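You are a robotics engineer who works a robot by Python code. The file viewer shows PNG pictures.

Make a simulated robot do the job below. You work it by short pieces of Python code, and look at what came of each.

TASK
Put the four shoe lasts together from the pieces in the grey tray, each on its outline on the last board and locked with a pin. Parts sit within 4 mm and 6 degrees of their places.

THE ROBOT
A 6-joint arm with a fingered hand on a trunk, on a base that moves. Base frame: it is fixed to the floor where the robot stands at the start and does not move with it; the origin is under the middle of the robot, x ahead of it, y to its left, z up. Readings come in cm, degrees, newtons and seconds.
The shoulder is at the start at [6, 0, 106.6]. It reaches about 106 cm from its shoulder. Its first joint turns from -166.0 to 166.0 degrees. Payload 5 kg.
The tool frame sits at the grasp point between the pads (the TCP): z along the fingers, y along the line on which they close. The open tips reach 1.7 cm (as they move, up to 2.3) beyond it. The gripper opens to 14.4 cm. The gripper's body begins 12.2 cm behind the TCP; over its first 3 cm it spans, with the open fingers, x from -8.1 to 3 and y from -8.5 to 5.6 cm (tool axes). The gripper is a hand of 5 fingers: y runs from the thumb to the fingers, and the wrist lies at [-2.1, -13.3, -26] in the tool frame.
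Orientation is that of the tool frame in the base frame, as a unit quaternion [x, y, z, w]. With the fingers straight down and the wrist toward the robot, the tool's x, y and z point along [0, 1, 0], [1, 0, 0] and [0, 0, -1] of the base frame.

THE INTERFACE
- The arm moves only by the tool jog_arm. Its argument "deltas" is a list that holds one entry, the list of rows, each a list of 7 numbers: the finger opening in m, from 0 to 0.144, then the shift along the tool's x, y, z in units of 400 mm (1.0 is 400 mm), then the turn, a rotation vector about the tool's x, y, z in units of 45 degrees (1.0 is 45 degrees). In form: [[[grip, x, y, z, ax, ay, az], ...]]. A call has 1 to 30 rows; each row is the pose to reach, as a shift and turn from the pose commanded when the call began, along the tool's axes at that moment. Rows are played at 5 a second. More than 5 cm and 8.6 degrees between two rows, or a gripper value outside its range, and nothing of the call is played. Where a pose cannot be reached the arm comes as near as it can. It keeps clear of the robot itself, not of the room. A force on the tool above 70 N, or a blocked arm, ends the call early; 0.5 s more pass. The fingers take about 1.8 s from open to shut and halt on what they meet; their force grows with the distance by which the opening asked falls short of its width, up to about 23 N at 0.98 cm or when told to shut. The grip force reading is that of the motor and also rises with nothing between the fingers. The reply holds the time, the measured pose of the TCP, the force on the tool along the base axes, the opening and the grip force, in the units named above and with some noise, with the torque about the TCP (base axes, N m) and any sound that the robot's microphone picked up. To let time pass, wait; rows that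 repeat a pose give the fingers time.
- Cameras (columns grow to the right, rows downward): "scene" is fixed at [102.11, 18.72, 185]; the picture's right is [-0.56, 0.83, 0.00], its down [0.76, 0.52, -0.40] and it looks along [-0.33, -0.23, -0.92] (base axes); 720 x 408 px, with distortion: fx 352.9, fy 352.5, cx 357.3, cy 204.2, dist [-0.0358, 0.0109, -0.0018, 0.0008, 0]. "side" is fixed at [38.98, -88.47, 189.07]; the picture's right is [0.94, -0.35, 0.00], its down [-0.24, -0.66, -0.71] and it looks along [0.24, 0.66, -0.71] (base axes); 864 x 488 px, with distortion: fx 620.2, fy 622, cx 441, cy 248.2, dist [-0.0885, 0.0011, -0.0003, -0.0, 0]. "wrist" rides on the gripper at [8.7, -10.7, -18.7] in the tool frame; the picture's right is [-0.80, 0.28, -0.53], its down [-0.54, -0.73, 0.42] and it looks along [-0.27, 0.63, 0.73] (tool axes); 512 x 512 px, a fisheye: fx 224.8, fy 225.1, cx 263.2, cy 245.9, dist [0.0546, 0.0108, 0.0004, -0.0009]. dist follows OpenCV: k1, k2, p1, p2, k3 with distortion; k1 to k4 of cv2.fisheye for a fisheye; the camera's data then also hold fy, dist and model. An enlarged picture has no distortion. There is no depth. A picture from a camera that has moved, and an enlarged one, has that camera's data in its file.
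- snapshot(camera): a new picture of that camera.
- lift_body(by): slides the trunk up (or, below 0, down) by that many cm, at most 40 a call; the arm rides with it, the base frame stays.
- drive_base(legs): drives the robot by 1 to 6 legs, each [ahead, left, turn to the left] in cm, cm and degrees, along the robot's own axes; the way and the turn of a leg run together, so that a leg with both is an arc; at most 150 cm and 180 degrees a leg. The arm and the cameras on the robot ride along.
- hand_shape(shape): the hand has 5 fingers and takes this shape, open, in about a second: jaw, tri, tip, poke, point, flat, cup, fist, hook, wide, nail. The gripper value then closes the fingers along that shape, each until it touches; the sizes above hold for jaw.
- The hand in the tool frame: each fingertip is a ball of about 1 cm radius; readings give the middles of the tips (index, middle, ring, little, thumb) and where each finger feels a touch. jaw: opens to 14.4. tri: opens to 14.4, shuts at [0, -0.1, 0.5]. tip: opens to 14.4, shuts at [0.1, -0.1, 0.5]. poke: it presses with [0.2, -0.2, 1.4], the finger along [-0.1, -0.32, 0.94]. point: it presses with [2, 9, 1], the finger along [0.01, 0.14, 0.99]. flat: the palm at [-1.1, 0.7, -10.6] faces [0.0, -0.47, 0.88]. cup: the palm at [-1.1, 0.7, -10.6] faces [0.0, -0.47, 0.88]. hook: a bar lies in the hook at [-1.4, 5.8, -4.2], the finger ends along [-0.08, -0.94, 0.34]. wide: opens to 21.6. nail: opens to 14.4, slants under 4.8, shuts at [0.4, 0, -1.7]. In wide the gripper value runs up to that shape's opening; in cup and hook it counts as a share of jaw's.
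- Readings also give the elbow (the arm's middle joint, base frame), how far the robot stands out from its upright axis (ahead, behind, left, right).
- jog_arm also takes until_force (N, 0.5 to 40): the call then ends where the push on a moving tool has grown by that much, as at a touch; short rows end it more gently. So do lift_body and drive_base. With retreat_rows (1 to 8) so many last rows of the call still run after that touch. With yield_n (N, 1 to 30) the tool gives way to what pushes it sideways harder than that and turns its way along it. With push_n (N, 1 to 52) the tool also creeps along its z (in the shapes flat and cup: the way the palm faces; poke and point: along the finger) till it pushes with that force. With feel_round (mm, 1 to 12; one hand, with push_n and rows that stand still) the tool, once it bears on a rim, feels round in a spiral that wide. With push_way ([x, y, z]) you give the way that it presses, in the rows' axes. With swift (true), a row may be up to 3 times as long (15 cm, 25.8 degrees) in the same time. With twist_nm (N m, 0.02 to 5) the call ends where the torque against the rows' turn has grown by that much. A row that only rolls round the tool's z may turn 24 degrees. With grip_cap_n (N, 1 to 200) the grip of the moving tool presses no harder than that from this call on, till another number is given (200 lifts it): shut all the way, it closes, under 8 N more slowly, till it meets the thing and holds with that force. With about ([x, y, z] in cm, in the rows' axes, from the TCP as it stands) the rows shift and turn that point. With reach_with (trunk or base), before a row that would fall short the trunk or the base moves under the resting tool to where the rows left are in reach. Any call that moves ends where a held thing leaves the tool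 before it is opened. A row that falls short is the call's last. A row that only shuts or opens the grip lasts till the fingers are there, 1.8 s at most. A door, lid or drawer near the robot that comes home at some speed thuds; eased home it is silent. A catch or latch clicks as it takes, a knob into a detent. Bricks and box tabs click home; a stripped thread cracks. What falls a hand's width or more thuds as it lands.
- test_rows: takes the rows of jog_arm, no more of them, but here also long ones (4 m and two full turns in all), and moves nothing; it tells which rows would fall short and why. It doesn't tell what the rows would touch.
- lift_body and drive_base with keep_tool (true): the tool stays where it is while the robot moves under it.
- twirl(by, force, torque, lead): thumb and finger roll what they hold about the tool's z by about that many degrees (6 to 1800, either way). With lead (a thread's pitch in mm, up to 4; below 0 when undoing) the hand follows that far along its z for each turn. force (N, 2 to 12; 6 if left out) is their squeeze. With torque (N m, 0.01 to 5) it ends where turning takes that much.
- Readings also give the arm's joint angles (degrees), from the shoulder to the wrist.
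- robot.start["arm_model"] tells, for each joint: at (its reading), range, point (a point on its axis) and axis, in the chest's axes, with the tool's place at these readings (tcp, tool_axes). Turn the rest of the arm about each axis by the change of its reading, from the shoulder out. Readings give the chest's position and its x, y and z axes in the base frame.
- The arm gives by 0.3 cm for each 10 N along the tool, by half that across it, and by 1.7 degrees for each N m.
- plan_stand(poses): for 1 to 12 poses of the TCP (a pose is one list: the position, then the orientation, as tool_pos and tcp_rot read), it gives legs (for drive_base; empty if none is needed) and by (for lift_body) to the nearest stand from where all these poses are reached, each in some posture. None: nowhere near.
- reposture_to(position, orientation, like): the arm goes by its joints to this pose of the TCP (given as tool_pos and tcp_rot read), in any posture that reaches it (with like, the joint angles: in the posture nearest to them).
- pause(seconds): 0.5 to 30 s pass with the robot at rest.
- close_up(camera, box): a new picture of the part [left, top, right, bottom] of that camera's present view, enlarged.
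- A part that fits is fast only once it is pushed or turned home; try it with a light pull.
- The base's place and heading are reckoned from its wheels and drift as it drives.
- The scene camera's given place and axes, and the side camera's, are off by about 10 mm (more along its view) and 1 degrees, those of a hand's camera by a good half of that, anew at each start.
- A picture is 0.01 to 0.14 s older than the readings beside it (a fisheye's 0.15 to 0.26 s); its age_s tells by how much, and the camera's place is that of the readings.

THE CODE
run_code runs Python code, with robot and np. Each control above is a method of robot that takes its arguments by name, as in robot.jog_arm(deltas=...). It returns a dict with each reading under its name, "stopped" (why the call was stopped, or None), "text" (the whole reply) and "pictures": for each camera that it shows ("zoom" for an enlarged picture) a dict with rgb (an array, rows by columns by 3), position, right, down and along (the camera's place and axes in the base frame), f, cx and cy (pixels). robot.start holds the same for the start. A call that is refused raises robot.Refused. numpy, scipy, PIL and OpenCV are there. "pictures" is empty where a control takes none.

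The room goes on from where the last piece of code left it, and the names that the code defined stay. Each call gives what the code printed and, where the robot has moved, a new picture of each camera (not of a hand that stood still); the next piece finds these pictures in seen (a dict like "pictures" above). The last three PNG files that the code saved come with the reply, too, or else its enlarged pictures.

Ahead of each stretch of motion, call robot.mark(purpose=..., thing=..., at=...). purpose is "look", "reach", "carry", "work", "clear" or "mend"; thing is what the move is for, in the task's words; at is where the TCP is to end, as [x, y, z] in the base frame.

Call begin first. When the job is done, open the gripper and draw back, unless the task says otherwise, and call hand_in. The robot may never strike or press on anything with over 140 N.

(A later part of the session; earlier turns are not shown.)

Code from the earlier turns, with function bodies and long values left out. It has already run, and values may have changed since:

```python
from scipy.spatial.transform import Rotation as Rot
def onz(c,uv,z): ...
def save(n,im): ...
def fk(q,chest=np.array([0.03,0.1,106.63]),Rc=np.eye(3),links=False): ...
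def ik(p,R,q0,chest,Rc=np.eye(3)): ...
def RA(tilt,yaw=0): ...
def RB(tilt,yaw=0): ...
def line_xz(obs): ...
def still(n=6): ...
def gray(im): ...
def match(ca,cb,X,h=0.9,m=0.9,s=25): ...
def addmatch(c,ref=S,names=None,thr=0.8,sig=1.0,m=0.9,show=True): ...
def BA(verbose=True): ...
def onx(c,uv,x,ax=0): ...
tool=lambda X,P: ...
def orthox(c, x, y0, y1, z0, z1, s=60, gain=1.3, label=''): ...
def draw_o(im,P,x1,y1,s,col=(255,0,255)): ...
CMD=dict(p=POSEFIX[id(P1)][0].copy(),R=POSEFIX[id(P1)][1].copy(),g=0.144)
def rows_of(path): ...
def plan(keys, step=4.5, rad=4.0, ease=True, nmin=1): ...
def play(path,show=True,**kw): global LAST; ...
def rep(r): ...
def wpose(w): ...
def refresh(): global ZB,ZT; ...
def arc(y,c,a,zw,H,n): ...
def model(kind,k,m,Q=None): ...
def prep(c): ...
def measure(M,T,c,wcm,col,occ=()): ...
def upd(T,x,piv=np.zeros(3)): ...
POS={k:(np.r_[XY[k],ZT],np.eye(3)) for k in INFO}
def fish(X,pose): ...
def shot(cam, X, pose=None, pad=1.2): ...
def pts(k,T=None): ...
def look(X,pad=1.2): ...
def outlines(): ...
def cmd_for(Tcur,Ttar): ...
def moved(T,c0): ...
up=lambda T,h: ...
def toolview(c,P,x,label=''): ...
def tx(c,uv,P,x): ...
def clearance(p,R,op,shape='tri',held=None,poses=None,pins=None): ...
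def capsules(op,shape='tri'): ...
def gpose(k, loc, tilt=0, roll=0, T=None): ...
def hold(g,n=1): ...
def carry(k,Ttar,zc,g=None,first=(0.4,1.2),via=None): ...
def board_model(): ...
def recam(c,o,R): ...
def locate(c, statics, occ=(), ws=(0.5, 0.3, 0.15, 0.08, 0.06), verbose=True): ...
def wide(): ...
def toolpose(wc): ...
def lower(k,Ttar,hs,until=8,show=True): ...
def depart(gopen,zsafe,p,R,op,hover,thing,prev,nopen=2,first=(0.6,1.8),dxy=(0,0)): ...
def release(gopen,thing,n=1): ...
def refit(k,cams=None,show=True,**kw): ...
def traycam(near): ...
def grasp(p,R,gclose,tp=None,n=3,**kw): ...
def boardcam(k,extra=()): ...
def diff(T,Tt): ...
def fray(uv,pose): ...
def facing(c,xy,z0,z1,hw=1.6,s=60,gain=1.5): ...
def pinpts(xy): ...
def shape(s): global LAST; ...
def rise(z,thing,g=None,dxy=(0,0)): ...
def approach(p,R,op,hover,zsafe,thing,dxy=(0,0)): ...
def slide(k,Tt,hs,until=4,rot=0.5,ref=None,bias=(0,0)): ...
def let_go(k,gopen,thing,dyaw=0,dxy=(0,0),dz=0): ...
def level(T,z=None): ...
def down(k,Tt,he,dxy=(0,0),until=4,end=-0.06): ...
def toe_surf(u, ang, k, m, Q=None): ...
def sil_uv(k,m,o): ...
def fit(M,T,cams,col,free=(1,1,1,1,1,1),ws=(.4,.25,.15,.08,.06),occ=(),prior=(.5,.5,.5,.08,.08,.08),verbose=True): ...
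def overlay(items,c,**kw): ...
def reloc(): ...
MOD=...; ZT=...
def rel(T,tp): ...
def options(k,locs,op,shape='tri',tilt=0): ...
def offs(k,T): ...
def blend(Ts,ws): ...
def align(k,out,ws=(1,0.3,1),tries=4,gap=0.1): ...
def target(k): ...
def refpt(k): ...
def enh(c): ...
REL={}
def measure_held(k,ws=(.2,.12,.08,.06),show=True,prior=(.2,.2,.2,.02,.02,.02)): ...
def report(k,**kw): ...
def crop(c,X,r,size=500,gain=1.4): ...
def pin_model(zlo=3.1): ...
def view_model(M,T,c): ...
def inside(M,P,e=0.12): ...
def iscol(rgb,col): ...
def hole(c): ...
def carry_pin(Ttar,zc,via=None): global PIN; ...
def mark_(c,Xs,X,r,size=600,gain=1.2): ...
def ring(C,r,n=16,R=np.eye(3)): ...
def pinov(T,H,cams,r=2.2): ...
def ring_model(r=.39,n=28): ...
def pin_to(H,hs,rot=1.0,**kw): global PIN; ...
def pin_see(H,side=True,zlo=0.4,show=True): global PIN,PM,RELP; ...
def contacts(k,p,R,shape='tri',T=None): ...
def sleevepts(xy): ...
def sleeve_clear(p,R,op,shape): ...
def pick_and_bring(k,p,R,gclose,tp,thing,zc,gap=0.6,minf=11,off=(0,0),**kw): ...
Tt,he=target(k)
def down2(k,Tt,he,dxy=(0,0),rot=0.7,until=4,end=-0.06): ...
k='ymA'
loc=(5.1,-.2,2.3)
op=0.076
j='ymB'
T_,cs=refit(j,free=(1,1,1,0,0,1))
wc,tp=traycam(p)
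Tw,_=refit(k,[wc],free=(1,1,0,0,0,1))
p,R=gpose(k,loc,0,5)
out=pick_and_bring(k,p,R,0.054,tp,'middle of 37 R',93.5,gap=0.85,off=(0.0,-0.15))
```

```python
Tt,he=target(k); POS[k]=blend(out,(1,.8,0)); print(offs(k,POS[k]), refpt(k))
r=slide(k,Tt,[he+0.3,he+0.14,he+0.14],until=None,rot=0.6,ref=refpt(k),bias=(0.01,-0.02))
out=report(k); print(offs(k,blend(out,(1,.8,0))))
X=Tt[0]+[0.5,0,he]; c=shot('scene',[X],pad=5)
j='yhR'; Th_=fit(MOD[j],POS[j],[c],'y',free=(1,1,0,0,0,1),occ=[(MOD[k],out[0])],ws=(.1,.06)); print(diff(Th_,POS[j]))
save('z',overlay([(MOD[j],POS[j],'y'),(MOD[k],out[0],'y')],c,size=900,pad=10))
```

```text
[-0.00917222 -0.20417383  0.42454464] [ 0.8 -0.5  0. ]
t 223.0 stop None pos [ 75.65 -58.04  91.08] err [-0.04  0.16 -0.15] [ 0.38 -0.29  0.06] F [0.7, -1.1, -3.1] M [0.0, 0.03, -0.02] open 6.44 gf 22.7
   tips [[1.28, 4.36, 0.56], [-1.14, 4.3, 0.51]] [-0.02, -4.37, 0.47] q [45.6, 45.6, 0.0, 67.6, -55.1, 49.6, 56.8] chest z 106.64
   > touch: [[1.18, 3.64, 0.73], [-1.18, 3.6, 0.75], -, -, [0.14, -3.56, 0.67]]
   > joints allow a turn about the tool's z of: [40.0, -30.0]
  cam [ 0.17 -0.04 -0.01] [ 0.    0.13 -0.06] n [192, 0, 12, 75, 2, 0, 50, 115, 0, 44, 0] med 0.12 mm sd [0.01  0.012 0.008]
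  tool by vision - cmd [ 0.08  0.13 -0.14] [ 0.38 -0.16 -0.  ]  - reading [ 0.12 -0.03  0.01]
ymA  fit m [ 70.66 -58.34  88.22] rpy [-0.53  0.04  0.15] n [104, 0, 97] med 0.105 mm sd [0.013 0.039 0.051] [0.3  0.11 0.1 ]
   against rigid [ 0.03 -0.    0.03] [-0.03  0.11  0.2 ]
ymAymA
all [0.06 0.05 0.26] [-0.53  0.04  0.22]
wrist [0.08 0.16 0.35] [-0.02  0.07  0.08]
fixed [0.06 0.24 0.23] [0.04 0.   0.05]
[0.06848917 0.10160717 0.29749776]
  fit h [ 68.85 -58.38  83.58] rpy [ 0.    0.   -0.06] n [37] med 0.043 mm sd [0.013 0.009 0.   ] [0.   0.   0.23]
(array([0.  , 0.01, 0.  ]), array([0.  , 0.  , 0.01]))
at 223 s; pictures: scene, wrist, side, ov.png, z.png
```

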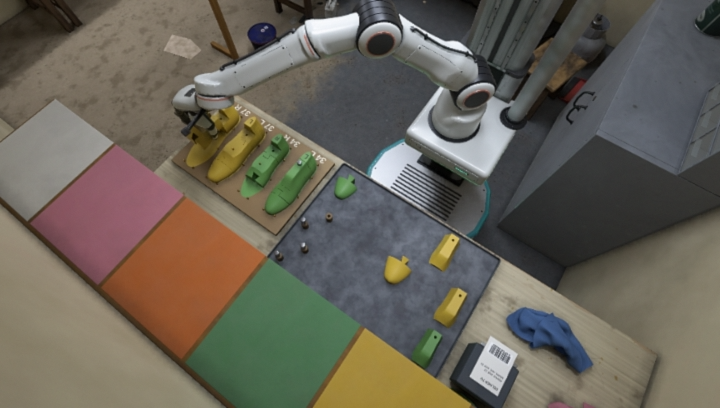

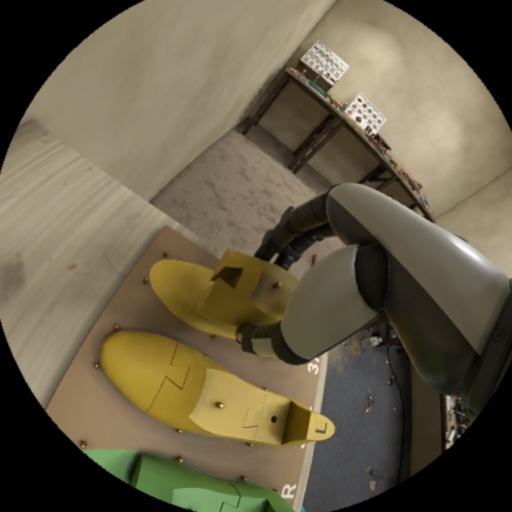

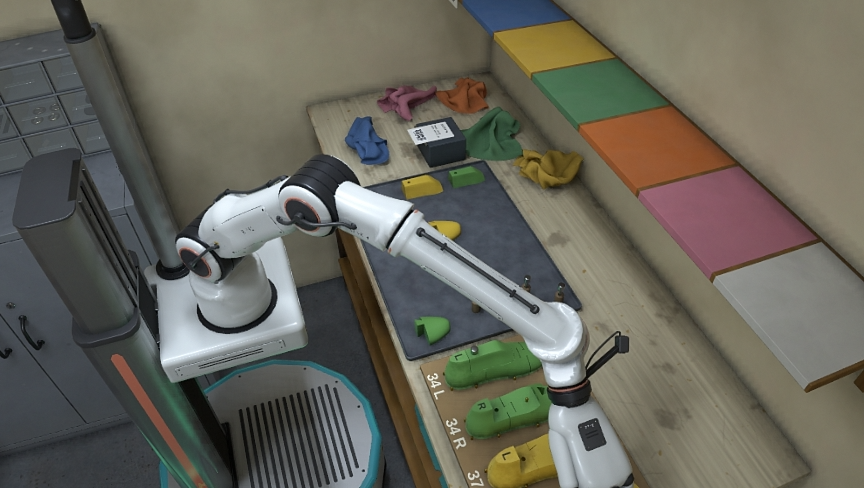

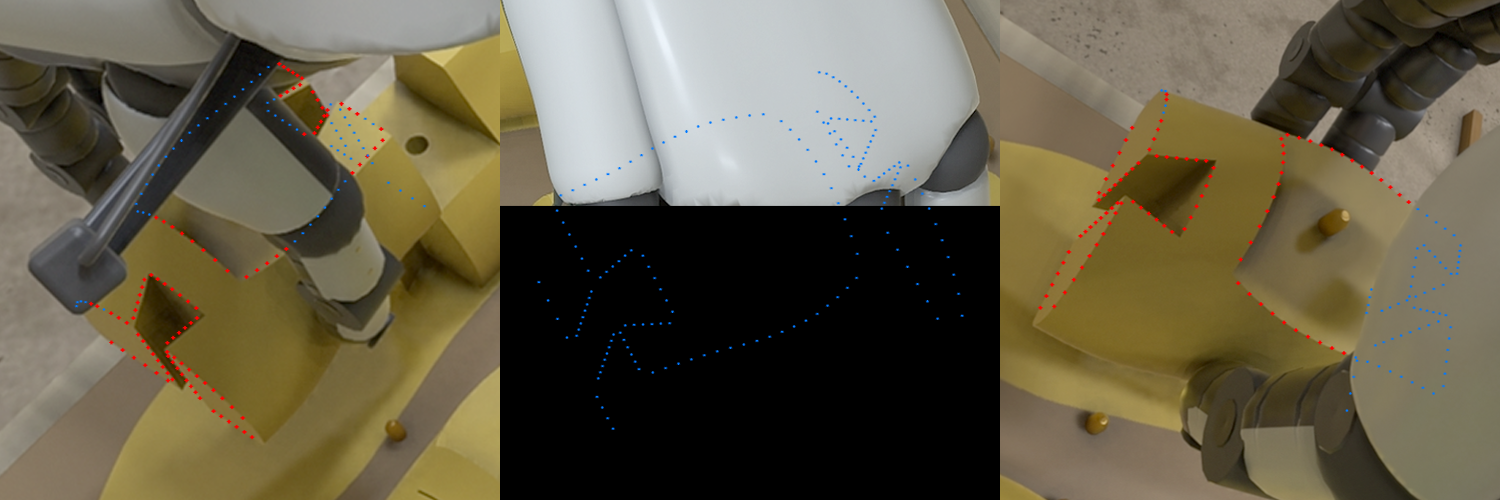

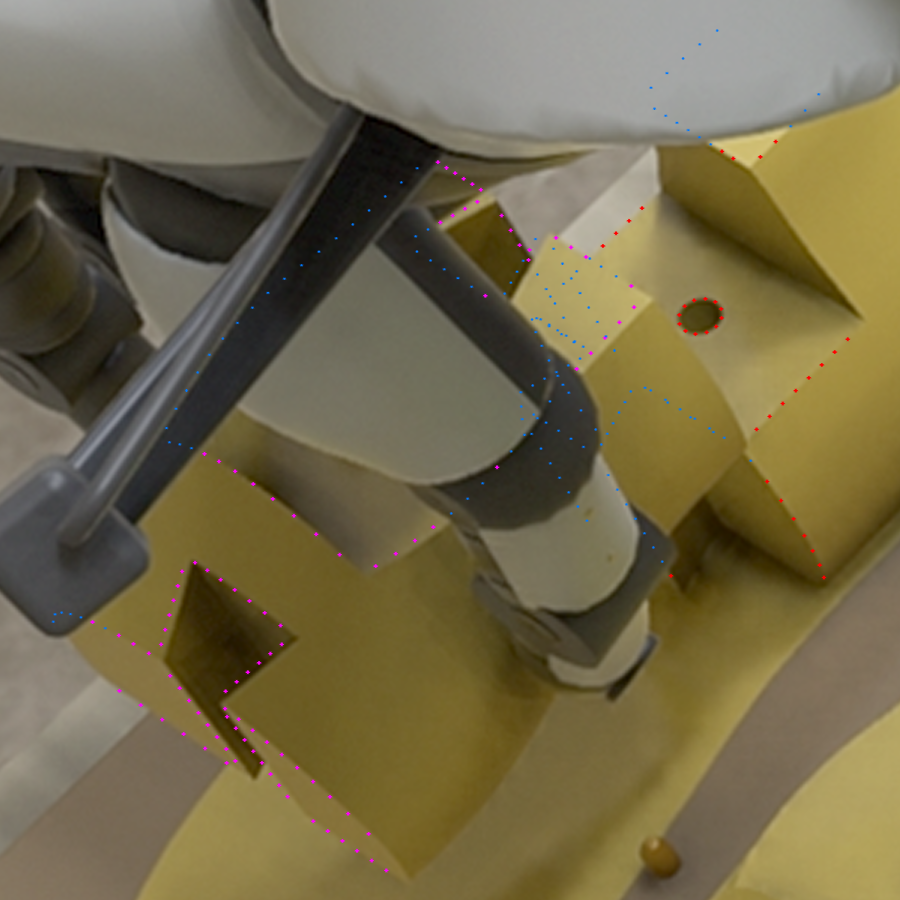

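```python
def est(out,b=(0.01,0.07,0.07)):
    return blend([out[0],(out[1][0]-np.array(b),out[1][1])],(1,1))
POS[k]=est(out); d=offs(k,POS[k]); print(d)
r=slide(k,Tt,[he+0.17,he+0.09,he+0.09],until=None,rot=0.0,ref=refpt(k),bias=(0.02,0.015))
out=report(k); print(offs(k,est(out)))
```

```text
[0.06480206 0.07273474 0.26774811]
t 223.6 stop None pos [ 75.44 -58.18  90.83] err [-0.2   0.07 -0.22] [ 0.38 -0.29  0.06] F [0.0, -0.7, -2.4] M [-0.02, -0.01, -0.02] open 6.44 gf 23.6
   tips [[1.28, 4.36, 0.56], [-1.14, 4.3, 0.51]] [-0.02, -4.37, 0.47] q [45.7, 45.7, 0.0, 67.5, -55.1, 49.4, 56.8] chest z 106.65
   > touch: [[1.19, 3.72, 0.74], [-1.19, 3.59, 0.71], -, -, [0.16, -3.6, 0.65]]
   > joints allow a turn about the tool's z of: [40.0, -30.0]
  cam [0.31 0.1  0.03] [-0.01  0.15 -0.03] n [186, 0, 11, 75, 1, 0, 49, 113, 0, 44, 0] med 0.12 mm sd [0.01  0.012 0.008]
  tool by vision - cmd [ 0.06  0.17 -0.17] [ 0.36 -0.14  0.03]  - reading [0.26 0.1  0.05]
ymA  fit m [ 70.56 -58.37  87.96] rpy [-0.65  0.1   0.02] n [108, 0, 96] med 0.142 mm sd [0.011 0.031 0.037] [0.23 0.11 0.1 ]
   against rigid [-0.03 -0.02 -0.06] [-0.11  0.04 -0.17]
ymAymA
all [-0.04  0.01 -0.  ] [-0.65  0.1   0.09]
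wrist [0.02 0.14 0.14] [-0.05  0.09  0.12]
fixed [-0.05  0.09 -0.01] [ 0.05  0.3  -0.04]
[-0.01565019  0.04220346  0.03585136]
at 224 s; pictures: scene, wrist, side, ov.png
```

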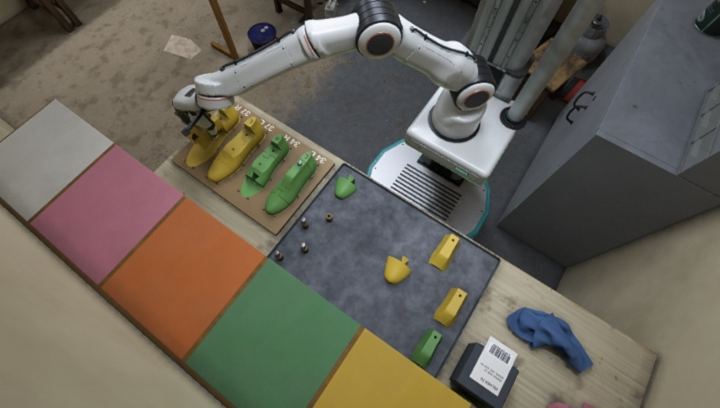

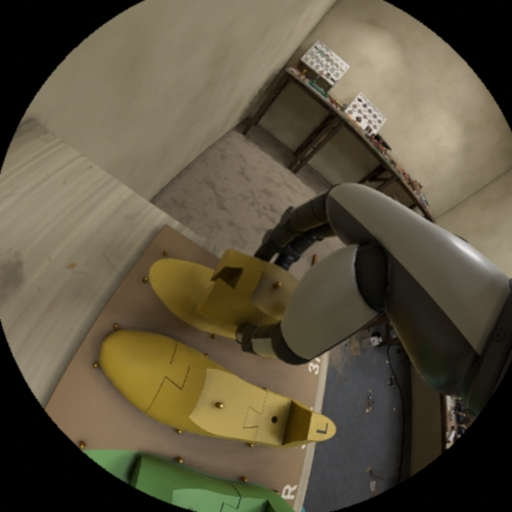

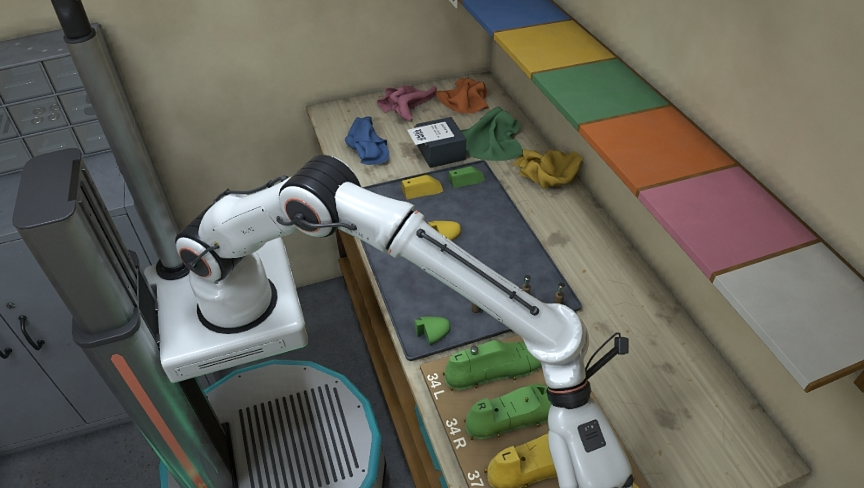

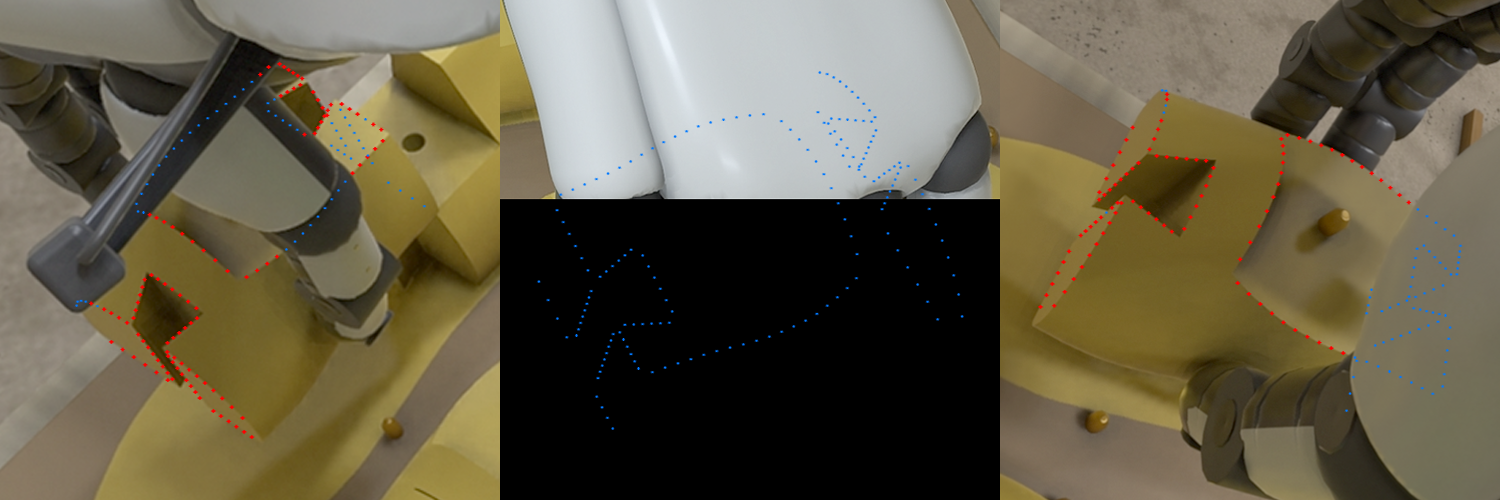

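```python
POS[k]=est(out); d=offs(k,POS[k])
def down2(k,Tt,he,dxy=(0,0),rot=0.7,until=4,end=-0.06):
    T=POS[k]; f=refpt(k); dR=Rot.from_rotvec(rot*Rot.from_matrix(Tt[1]@T[1].T).as_rotvec()).as_matrix(); Rn=dR@T[1]
    a=T[0]+T[1]@f; h0=a[2]-Tt[0][2]-f[2]; Tn=(np.r_[a[:2]+dxy,Tt[0][2]+f[2]]-Rn@f,Rn)
    hs=[min(h0,he+0.05)]+[h for h in [he-0.12,he-0.35,he-0.75] if h<h0-0.03]+list(np.arange(he-1.25,0.75,-0.5))+[0.55,0.25,0.05,end,end]
    return lower(k,Tn,hs,until=until)
r=down2(k,Tt,he,(0.02,-0.035),rot=0.0,until=3.5)
out=report(k); print(diff(est(out),Tt))
```

```text
t 226.6 stop None pos [ 75.55 -58.19  86.45] err [-0.11  0.1  -0.12] [ 0.38 -0.29  0.06] F [-0.6, -0.4, -1.3] M [0.01, 0.02, 0.01] open 6.44 gf 23.4
   tips [[1.28, 4.36, 0.56], [-1.14, 4.3, 0.51]] [-0.02, -4.37, 0.47] q [45.7, 48.8, 0.0, 68.7, -57.5, 45.8, 62.4] chest z 106.65
   > touch: [[1.22, 3.59, 0.69], [-1.2, 3.66, 0.71], -, -, [0.04, -3.55, 0.73]]
   > joints allow a turn about the tool's z of: [40.0, -30.0]
  cam [ 0.29  0.05 -0.04] [-0.01  0.18 -0.05] n [148, 0, 8, 74, 2, 0, 14, 110, 0, 44, 0] med 0.163 mm sd [0.008 0.011 0.008]
  tool by vision - cmd [ 0.11  0.15 -0.13] [ 0.36 -0.11  0.01]  - reading [ 0.22  0.05 -0.01]
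ymA  fit m [ 70.65 -58.34  83.6 ] rpy [-0.29  0.13 -0.09] n [83, 0, 92] med 0.089 mm sd [0.011 0.034 0.041] [0.21 0.11 0.11]
   against rigid [0.02 0.09 0.08] [ 0.37  0.   -0.08]
ymAymA
all [ 0.05  0.05 -4.36] [-0.29  0.13 -0.02]
wrist [ 0.07  0.09 -4.3 ] [-0.04  0.21  0.07]
fixed [-0.01  0.04 -4.5 ] [ 0.45  0.41 -0.48]
(array([0.05, 0.03, 0.02]), array([-0.17,  0.17,  0.03]))
at 227 s; pictures: scene, wrist, side, ov.png
```

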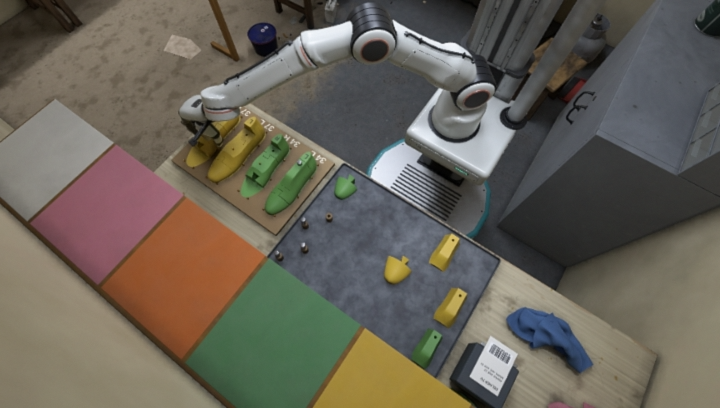

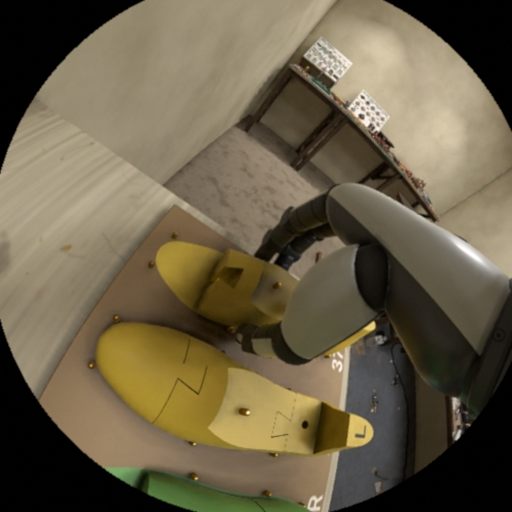

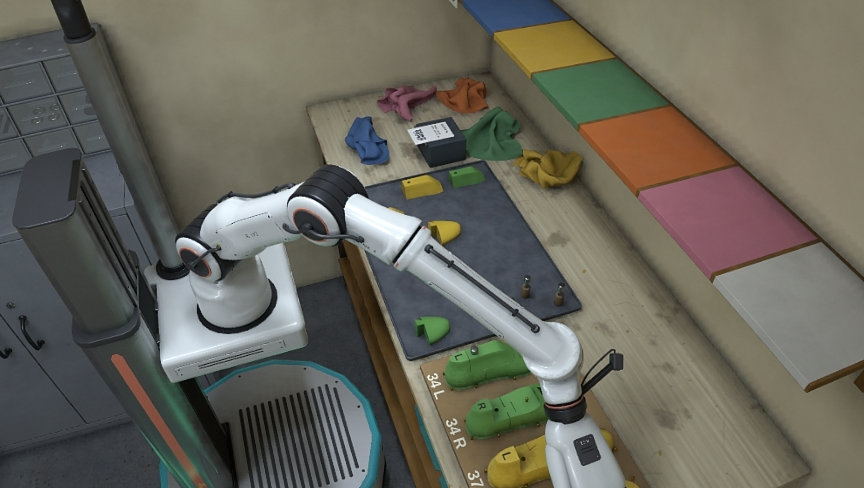

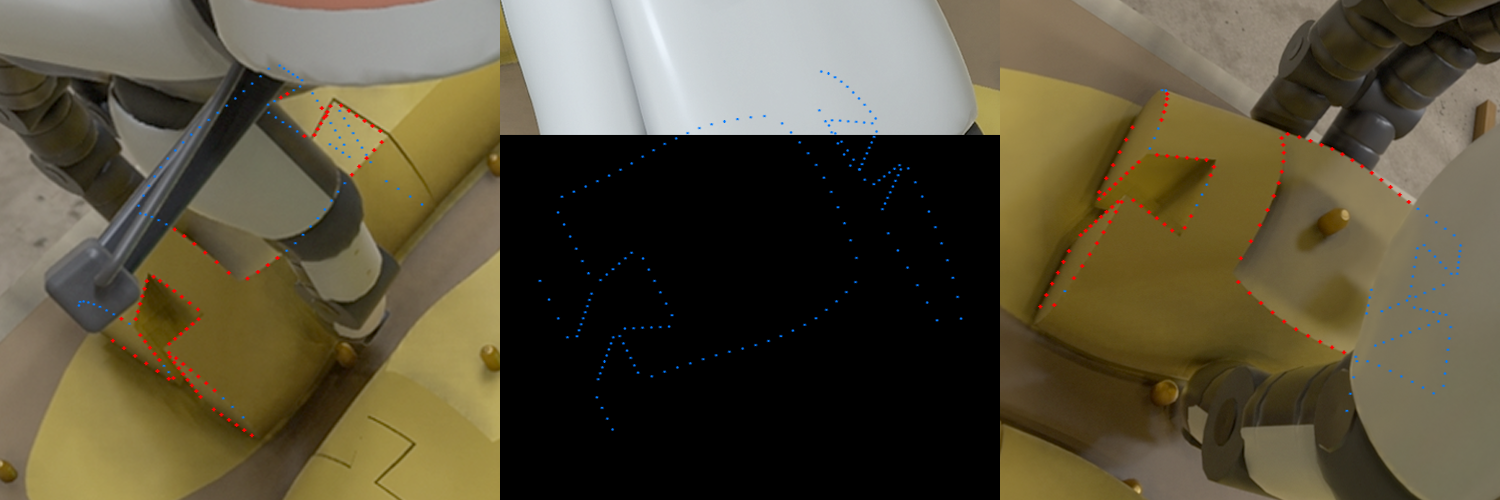

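```python
POS[k]=est(out)
r=let_go(k,0.076,'middle of 37 R',dxy=(-0.03,0),dz=-0.05)
POS[k]=(np.r_[POS[k][0][:2],Tt[0][2]],Tt[1])
k='gtA'
for y in (-.52,-.3):
    contacts(k,*gpose(k,(1.8,y,1.25),0,-.9))
options(k,[((1.8,-.4,1.25),-.9)],7.3)
print(POS[k])
```

```text
index t 3.68 at [ 2.69 -2.47  1.02] normal [ 0.33 -0.92  0.21] angle to opposite 16
    middle t 4.36 at [ 0.25 -3.1   1.  ] normal [ 0.15 -0.98  0.16] angle to opposite 22
    thumb t 4.10 at [1.46 3.79 1.15] normal [0.23 0.92 0.31] angle to opposite 22
    index t 3.48 at [ 2.69 -2.47  1.02] normal [ 0.33 -0.92  0.21] angle to opposite 16
    middle t 4.16 at [ 0.26 -3.1   1.  ] normal [ 0.15 -0.97  0.17] angle to opposite 21
    thumb t 4.30 at [1.46 3.79 1.15] normal [0.23 0.92 0.31] angle to opposite 22
(1.8, -0.4, 1.25) -0.9 tray {} board {'gmA': (0.2, 'middle'), 'ymB': (0.53, 'middle')}
(array([ 62.57759109, -11.97281285,  82.65906039]), array([[ 0.9999978 ,  0.00209925,  0.        ],
       [-0.00209925,  0.9999978 , -0.        ],
       [-0.        ,  0.        ,  1.        ]]))
at 228 s; pictures: scene, wrist, side
```

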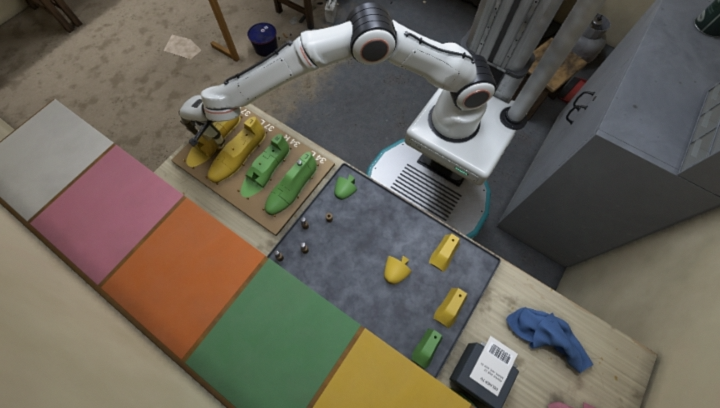

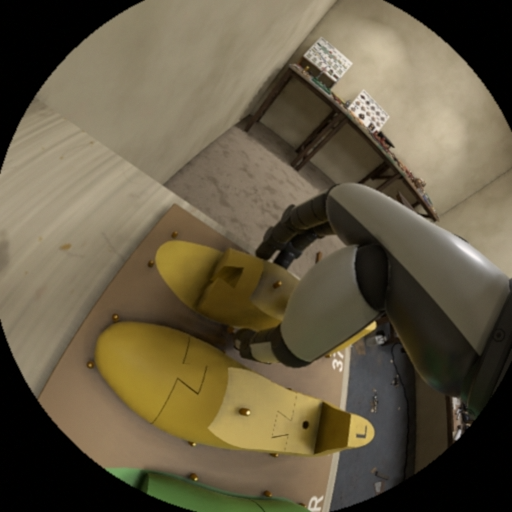

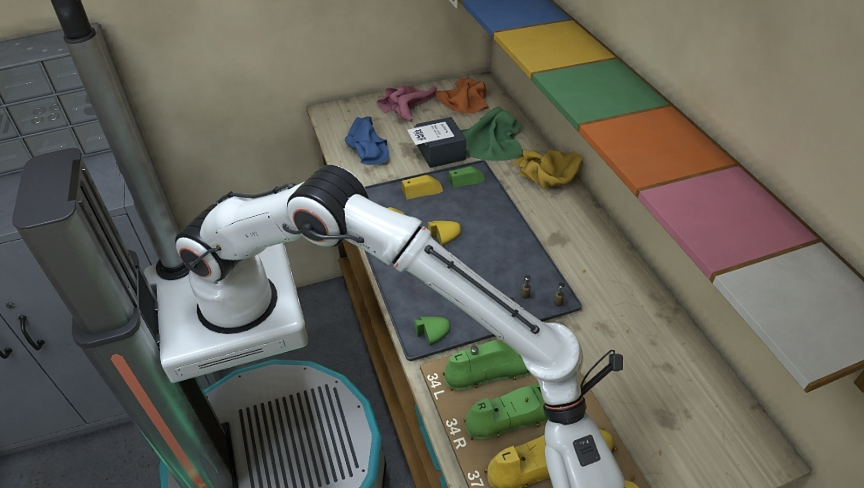

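```python
X=np.array([64,-16,ZT]); cs=[shot('scene',[X],pad=6),shot('side',[X],pad=6)]
L=lambda y,z:np.c_[np.linspace(60,68,9),[y]*9,[ZT+z]*9]
save('z',np.hstack([mark_(c,[(L(-17,0),(255,0,0)),(L(-17.5,0.8),(255,255,0)),(L(-18,0.8),(0,255,255))],X,5.5,size=800,gain=1.5) for c in cs]))
```

```text
at 228 s; pictures: z.png
```

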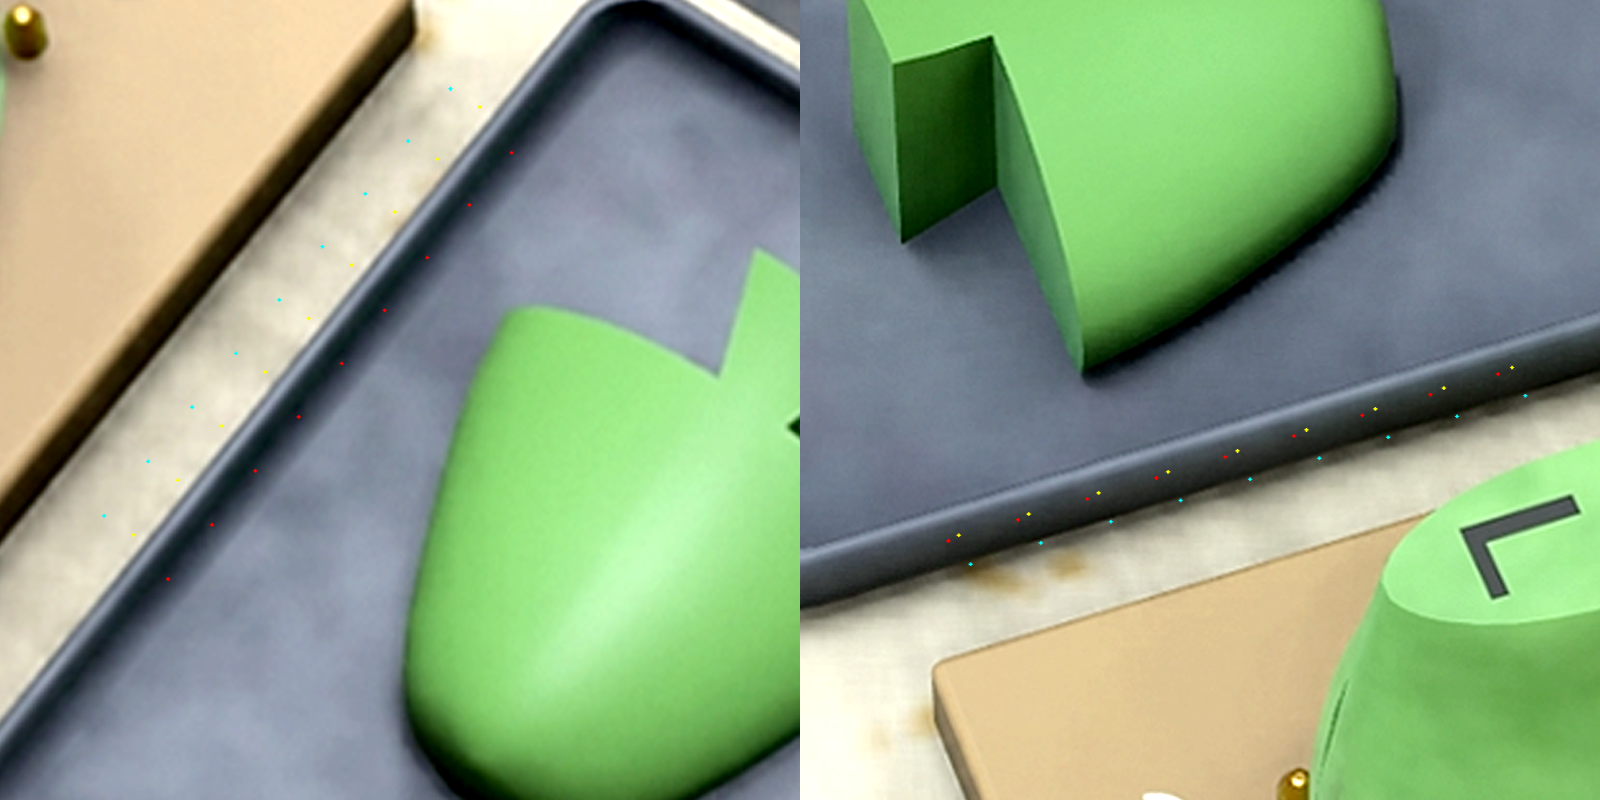

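```python
p,R=gpose(k,(1.8,-.52,1.25),0,-.9); op=0.072
r=depart(0.076,95.6,p+[0,0.2,0],R,op,3.2,'toe of 34 R','middle of 37 R',nopen=0)
j='ymA'; cs=[shot('scene',np.vstack([pts(j),pts('yhR')]))]
POS[j],_=refit(j,cs,free=(1,1,0,0,0,1)); Th_,_=refit('yhR',cs,free=(1,1,0,0,0,1)); print(diff(Th_,POS['yhR'])); POS['yhR']=Th_; print(diff(POS[j],target(j)[0]))
wc,tp=traycam(p); Tw,_=refit(k,[wc],free=(1,1,0,0,0,1)); print(diff(Tw,POS[k]))
save('ov',np.hstack([overlay([(MOD[k],Tw,k[0])],wc,size=700,pad=120),overlay([(MOD[j],POS[j],j[0]) for j in ('ymA','yhR')],cs[0],size=700,pad=30)]))
```

```text
t 233.0 stop None pos [ 64.18 -11.36  87.49] err [-0.05 -0.05 -0.07] [ 0.13 -0.23  0.  ] F [0.7, -0.6, -0.1] M [-0.02, 0.01, -0.03] open 7.3 gf 0.1
   tips [[1.34, 4.65, 0.56], [-1.19, 4.58, 0.64]] [0.01, -4.79, 0.38] q [6.2, 2.9, 0.0, 135.3, -65.3, 57.8, 104.5] chest z 106.54
   > joints allow a turn about the tool's z of: [150.0, -40.0]
ymA  fit m [ 70.66 -58.3   83.58] rpy [ 0.    0.   -0.04] n [131] med 0.079 mm sd [0.004 0.005 0.   ] [0.   0.   0.08]
yhR  fit h [ 68.84 -58.37  83.58] rpy [0.   0.   0.07] n [78] med 0.074 mm sd [0.006 0.007 0.   ] [0.   0.   0.15]
(array([-0.01,  0.01,  0.  ]), array([0.  , 0.  , 0.14]))
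(array([0.07, 0.07, 0.  ]), array([ 0.  ,  0.  , -0.11]))
  cam [0.11 0.05 0.08] [ 0.15 -0.15 -0.23] n [28, 30, 17, 50, 65] med 0.076 mm sd [0.05  0.046 0.048]
  tool by vision - cmd [ 0.06  0.07 -0.04] [ 0.28 -0.38 -0.22]  - reading [0.12 0.13 0.03]
gtA  fit t [ 62.58 -11.98  82.66] rpy [ 0.    0.   -0.32] n [85] med 0.073 mm sd [0.005 0.007 0.   ] [0.   0.   0.16]
(array([-0.  , -0.01,  0.  ]), array([ 0. ,  0. , -0.2]))
at 233 s; pictures: scene, wrist, side, ov.png
```

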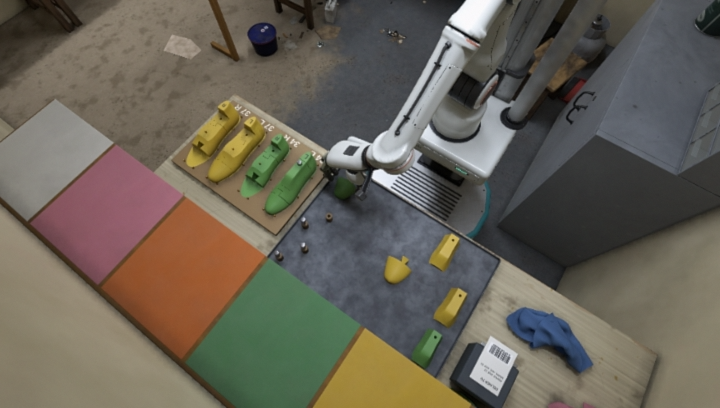

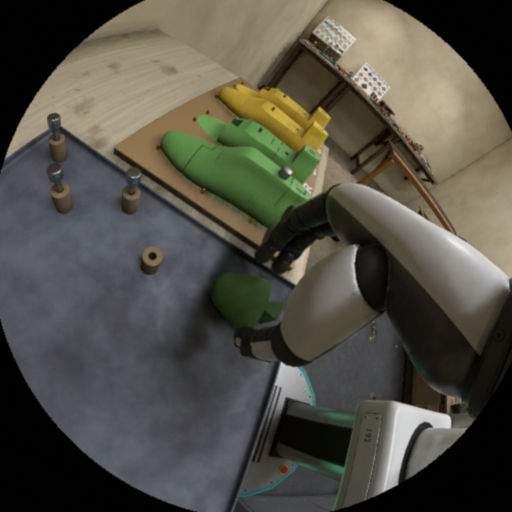

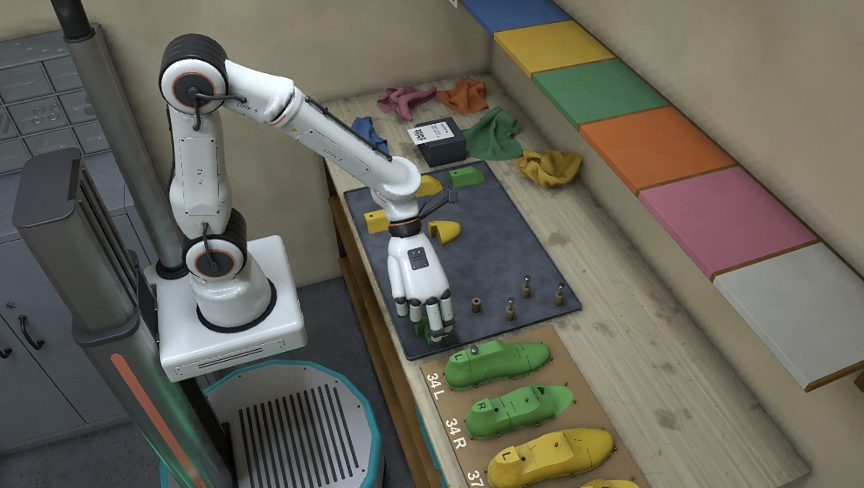

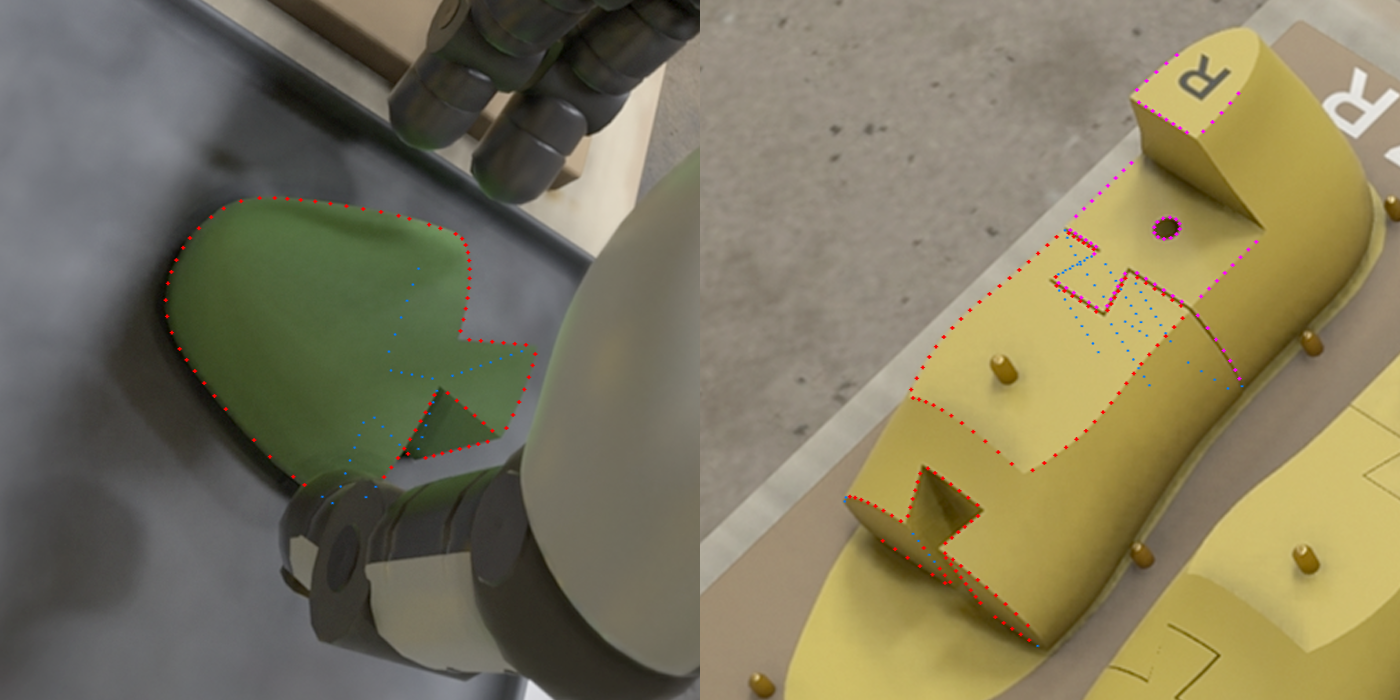

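```python
POS[k]=Tw; p,R=gpose(k,(1.8,-.52,1.25),0,-.9); print(p)
CMD['p']=tp[0].copy()
W=lambda y,dz:(np.array([p[0],y,p[2]+dz]),R,op)
pg=W(-10.95,-0.02)[0]
robot.mark(purpose='reach',thing='toe of 34 R',at=pg.tolist())
r=play([W(-11.3,2.7),W(-11.35,2.2),W(-11.35,1.7),W(-11.35,1.2),W(-11.33,0.7),W(-11.28,0.38),W(-11.1,0.15),W(-10.95,-0.02),W(-10.95,-0.02)],until_force=5)
if not r['stopped']: r=play(hold(0.043,3))
wc,tp=traycam(p); POS[k]=(POS[k][0]+[0,0.45,0],Rot.from_euler('z',-3,degrees=True).as_matrix()@POS[k][1]); Tw,_=refit(k,[wc],prior=(.4,.4,.05,.01,.01,.08)); 
save('ov',overlay([(MOD[k],Tw,k[0])],wc,size=700,pad=120))
```

```text
[ 64.2327783  -11.51719029  84.35900488]
t 235.0 stop None pos [ 64.05 -10.95  84.19] err [-0.18  0.   -0.15] [ 0.13 -0.23  0.09] F [0.3, 0.3, 1.3] M [-0.03, 0.03, 0.01] open 7.31 gf 0.1
   tips [[1.34, 4.65, 0.56], [-1.12, 4.67, 0.52]] [0.01, -4.79, 0.38] q [5.6, 7.0, 0.0, 136.4, -67.9, 54.4, 111.5] chest z 106.54
   > touch: [-, [-1.73, 4.34, 1.53], -, -, -]
   > joints allow a turn about the tool's z of: [150.0, -30.0]
t 236.7 stop None pos [ 64.05 -10.96  84.22] err [-0.18 -0.01 -0.12] [ 0.13 -0.23  0.09] F [-0.3, -0.3, 1.4] M [-0.06, 0.04, -0.02] open 5.59 gf 22.8
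   tips [[1.15, 3.37, 0.51], [-1.29, 3.98, 0.58]] [0.14, -3.94, 0.4] q [5.6, 7.0, 0.0, 136.4, -67.9, 54.4, 111.4] chest z 106.54
   > mean force: [0.07, -0.27, 0.97]
   > touch: [[1.13, 2.78, 0.83], [-1.42, 3.23, 0.89], -, -, [-0.11, -3.34, 0.72]]
   > joints allow a turn about the tool's z of: [150.0, -30.0]
  cam [ 0.22 -0.05  0.01] [-0.27  0.13 -0.36] n [27, 11, 1, 12, 49] med 0.075 mm sd [0.096 0.054 0.068]
  tool by vision - cmd [-0.07 -0.09 -0.04] [-0.14 -0.1  -0.28]  - reading [ 0.11 -0.08  0.08]
gtA  fit t [ 62.53 -11.16  82.61] rpy [-0.28 -0.19 -6.94] n [54] med 0.076 mm sd [0.025 0.031 0.052] [0.4  0.38 0.33]
at 237 s; pictures: scene, wrist, side, ov.png
```

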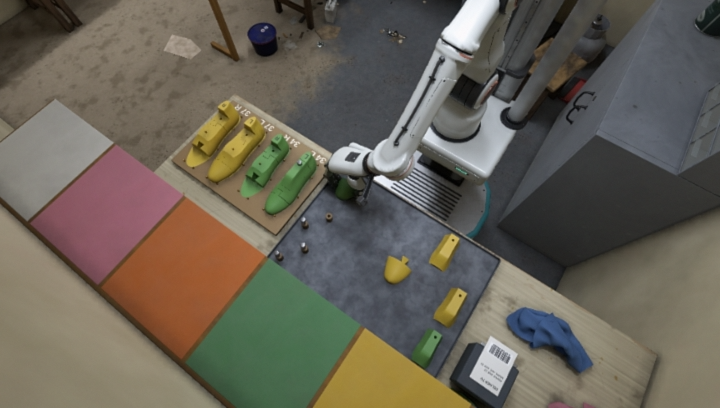

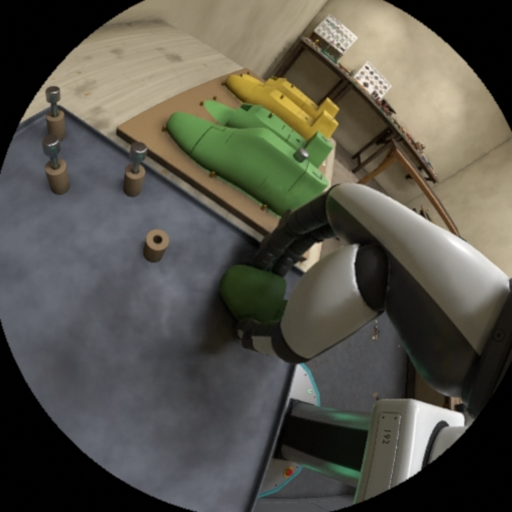

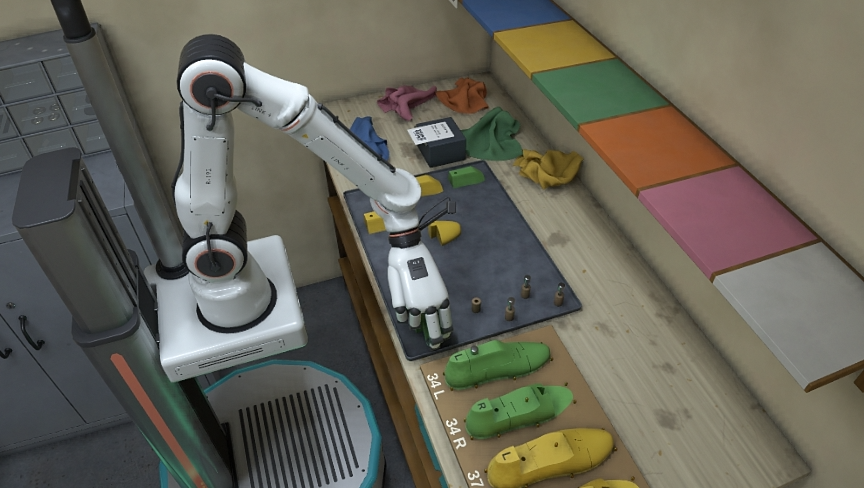

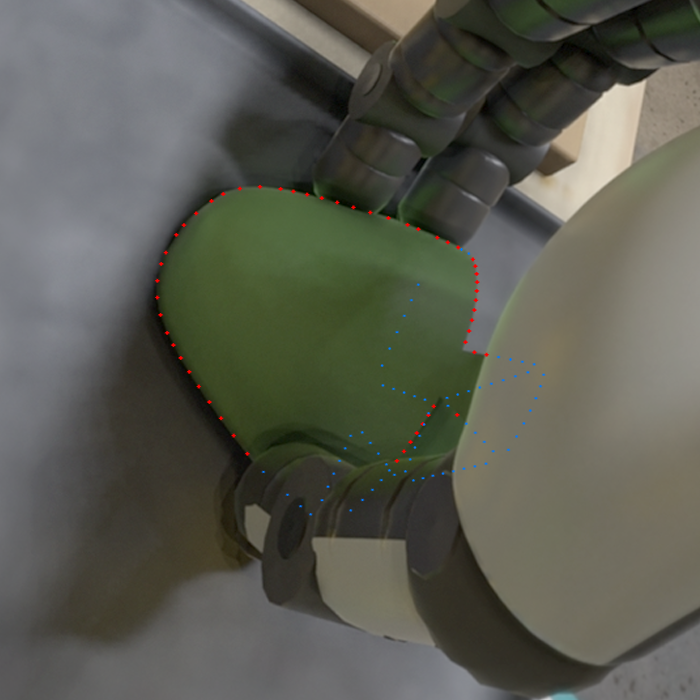

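```python
Tw,_=refit(k,[wc],prior=(.4,.4,.05,.01,.01,.12)); Tw=(Tw[0]+np.array([.27,.63,.73])*(ZT-Tw[0][2])/.73*0.6,Tw[1])
POS[k]=Tw; REL[k]=rel(Tw,tp); Tt,he=target(k)
pb,Rb=cmd_for(POS[k],Tt); print(pb,clearance(pb,Rb,6.8,'tri',k,poses={**POS,k:Tt}))
robot.mark(purpose='carry',thing='toe of 34 R',at=pb.tolist())
Tg=up(Tt,he+0.6); Tg=(Tg[0]+[0,-0.1,0],Tg[1])
r=carry(k,Tg,93.3)
out=report(k)
```

```text
gtA  fit t [ 62.52 -11.16  82.6 ] rpy [-0.29 -0.2  -6.94] n [55] med 0.081 mm sd [0.025 0.031 0.052] [0.4  0.38 0.34]
[ 80.85498825 -35.96498307  85.25788098] {'gmA': (0.49, 'middle'), 'ymB': (0.67, 'middle')}
t 240.7 stop None pos [ 80.54 -35.99  89.86] err [-0.31  0.07 -0.12] [ 0.3  -0.1  -0.08] F [0.7, 0.6, -0.1] M [0.0, -0.03, 0.02] open 5.49 gf 23.3
   tips [[1.15, 3.37, 0.51], [-1.22, 3.88, 0.53]] [0.02, -3.95, 0.49] q [29.7, 31.3, 0.0, 90.8, -56.0, 50.7, 67.9] chest z 106.71
   > touch: [[0.98, 2.74, 0.79], [-1.42, 3.32, 0.97], -, -, [-0.34, -3.4, 0.71]]
   > joints allow a turn about the tool's z of: [80.0, -30.0]
expected [ 79.19 -36.44  88.28]
  cam [ 0.28  0.01 -0.  ] [-0.03  0.21  0.07] n [145, 14, 27, 0, 11, 63, 5, 15, 59, 40, 5, 75] med 0.126 mm sd [0.011 0.013 0.018]
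  tool by vision - cmd [-0.09  0.07 -0.09] [ 0.27  0.11 -0.01]  - reading [ 0.22 -0.01  0.03]
gtA  fit t [ 79.05 -36.31  88.14] rpy [1.32 0.68 1.12] n [19, 26, 53] med 0.083 mm sd [0.006 0.011 0.017] [0.3  0.29 0.14]
   against rigid [-0.1  -0.04 -0.09] [0.91 0.47 0.74]
gtAgtA
all [-0.16  0.01  0.49] [1.31 0.69 1.01]
wrist [-0.18 -0.06  0.4 ] [1.09 0.41 1.23]
fixed [-0.18  0.    0.53] [1.92 0.54 1.34]
at 241 s; pictures: scene, wrist, side, ov.png
```

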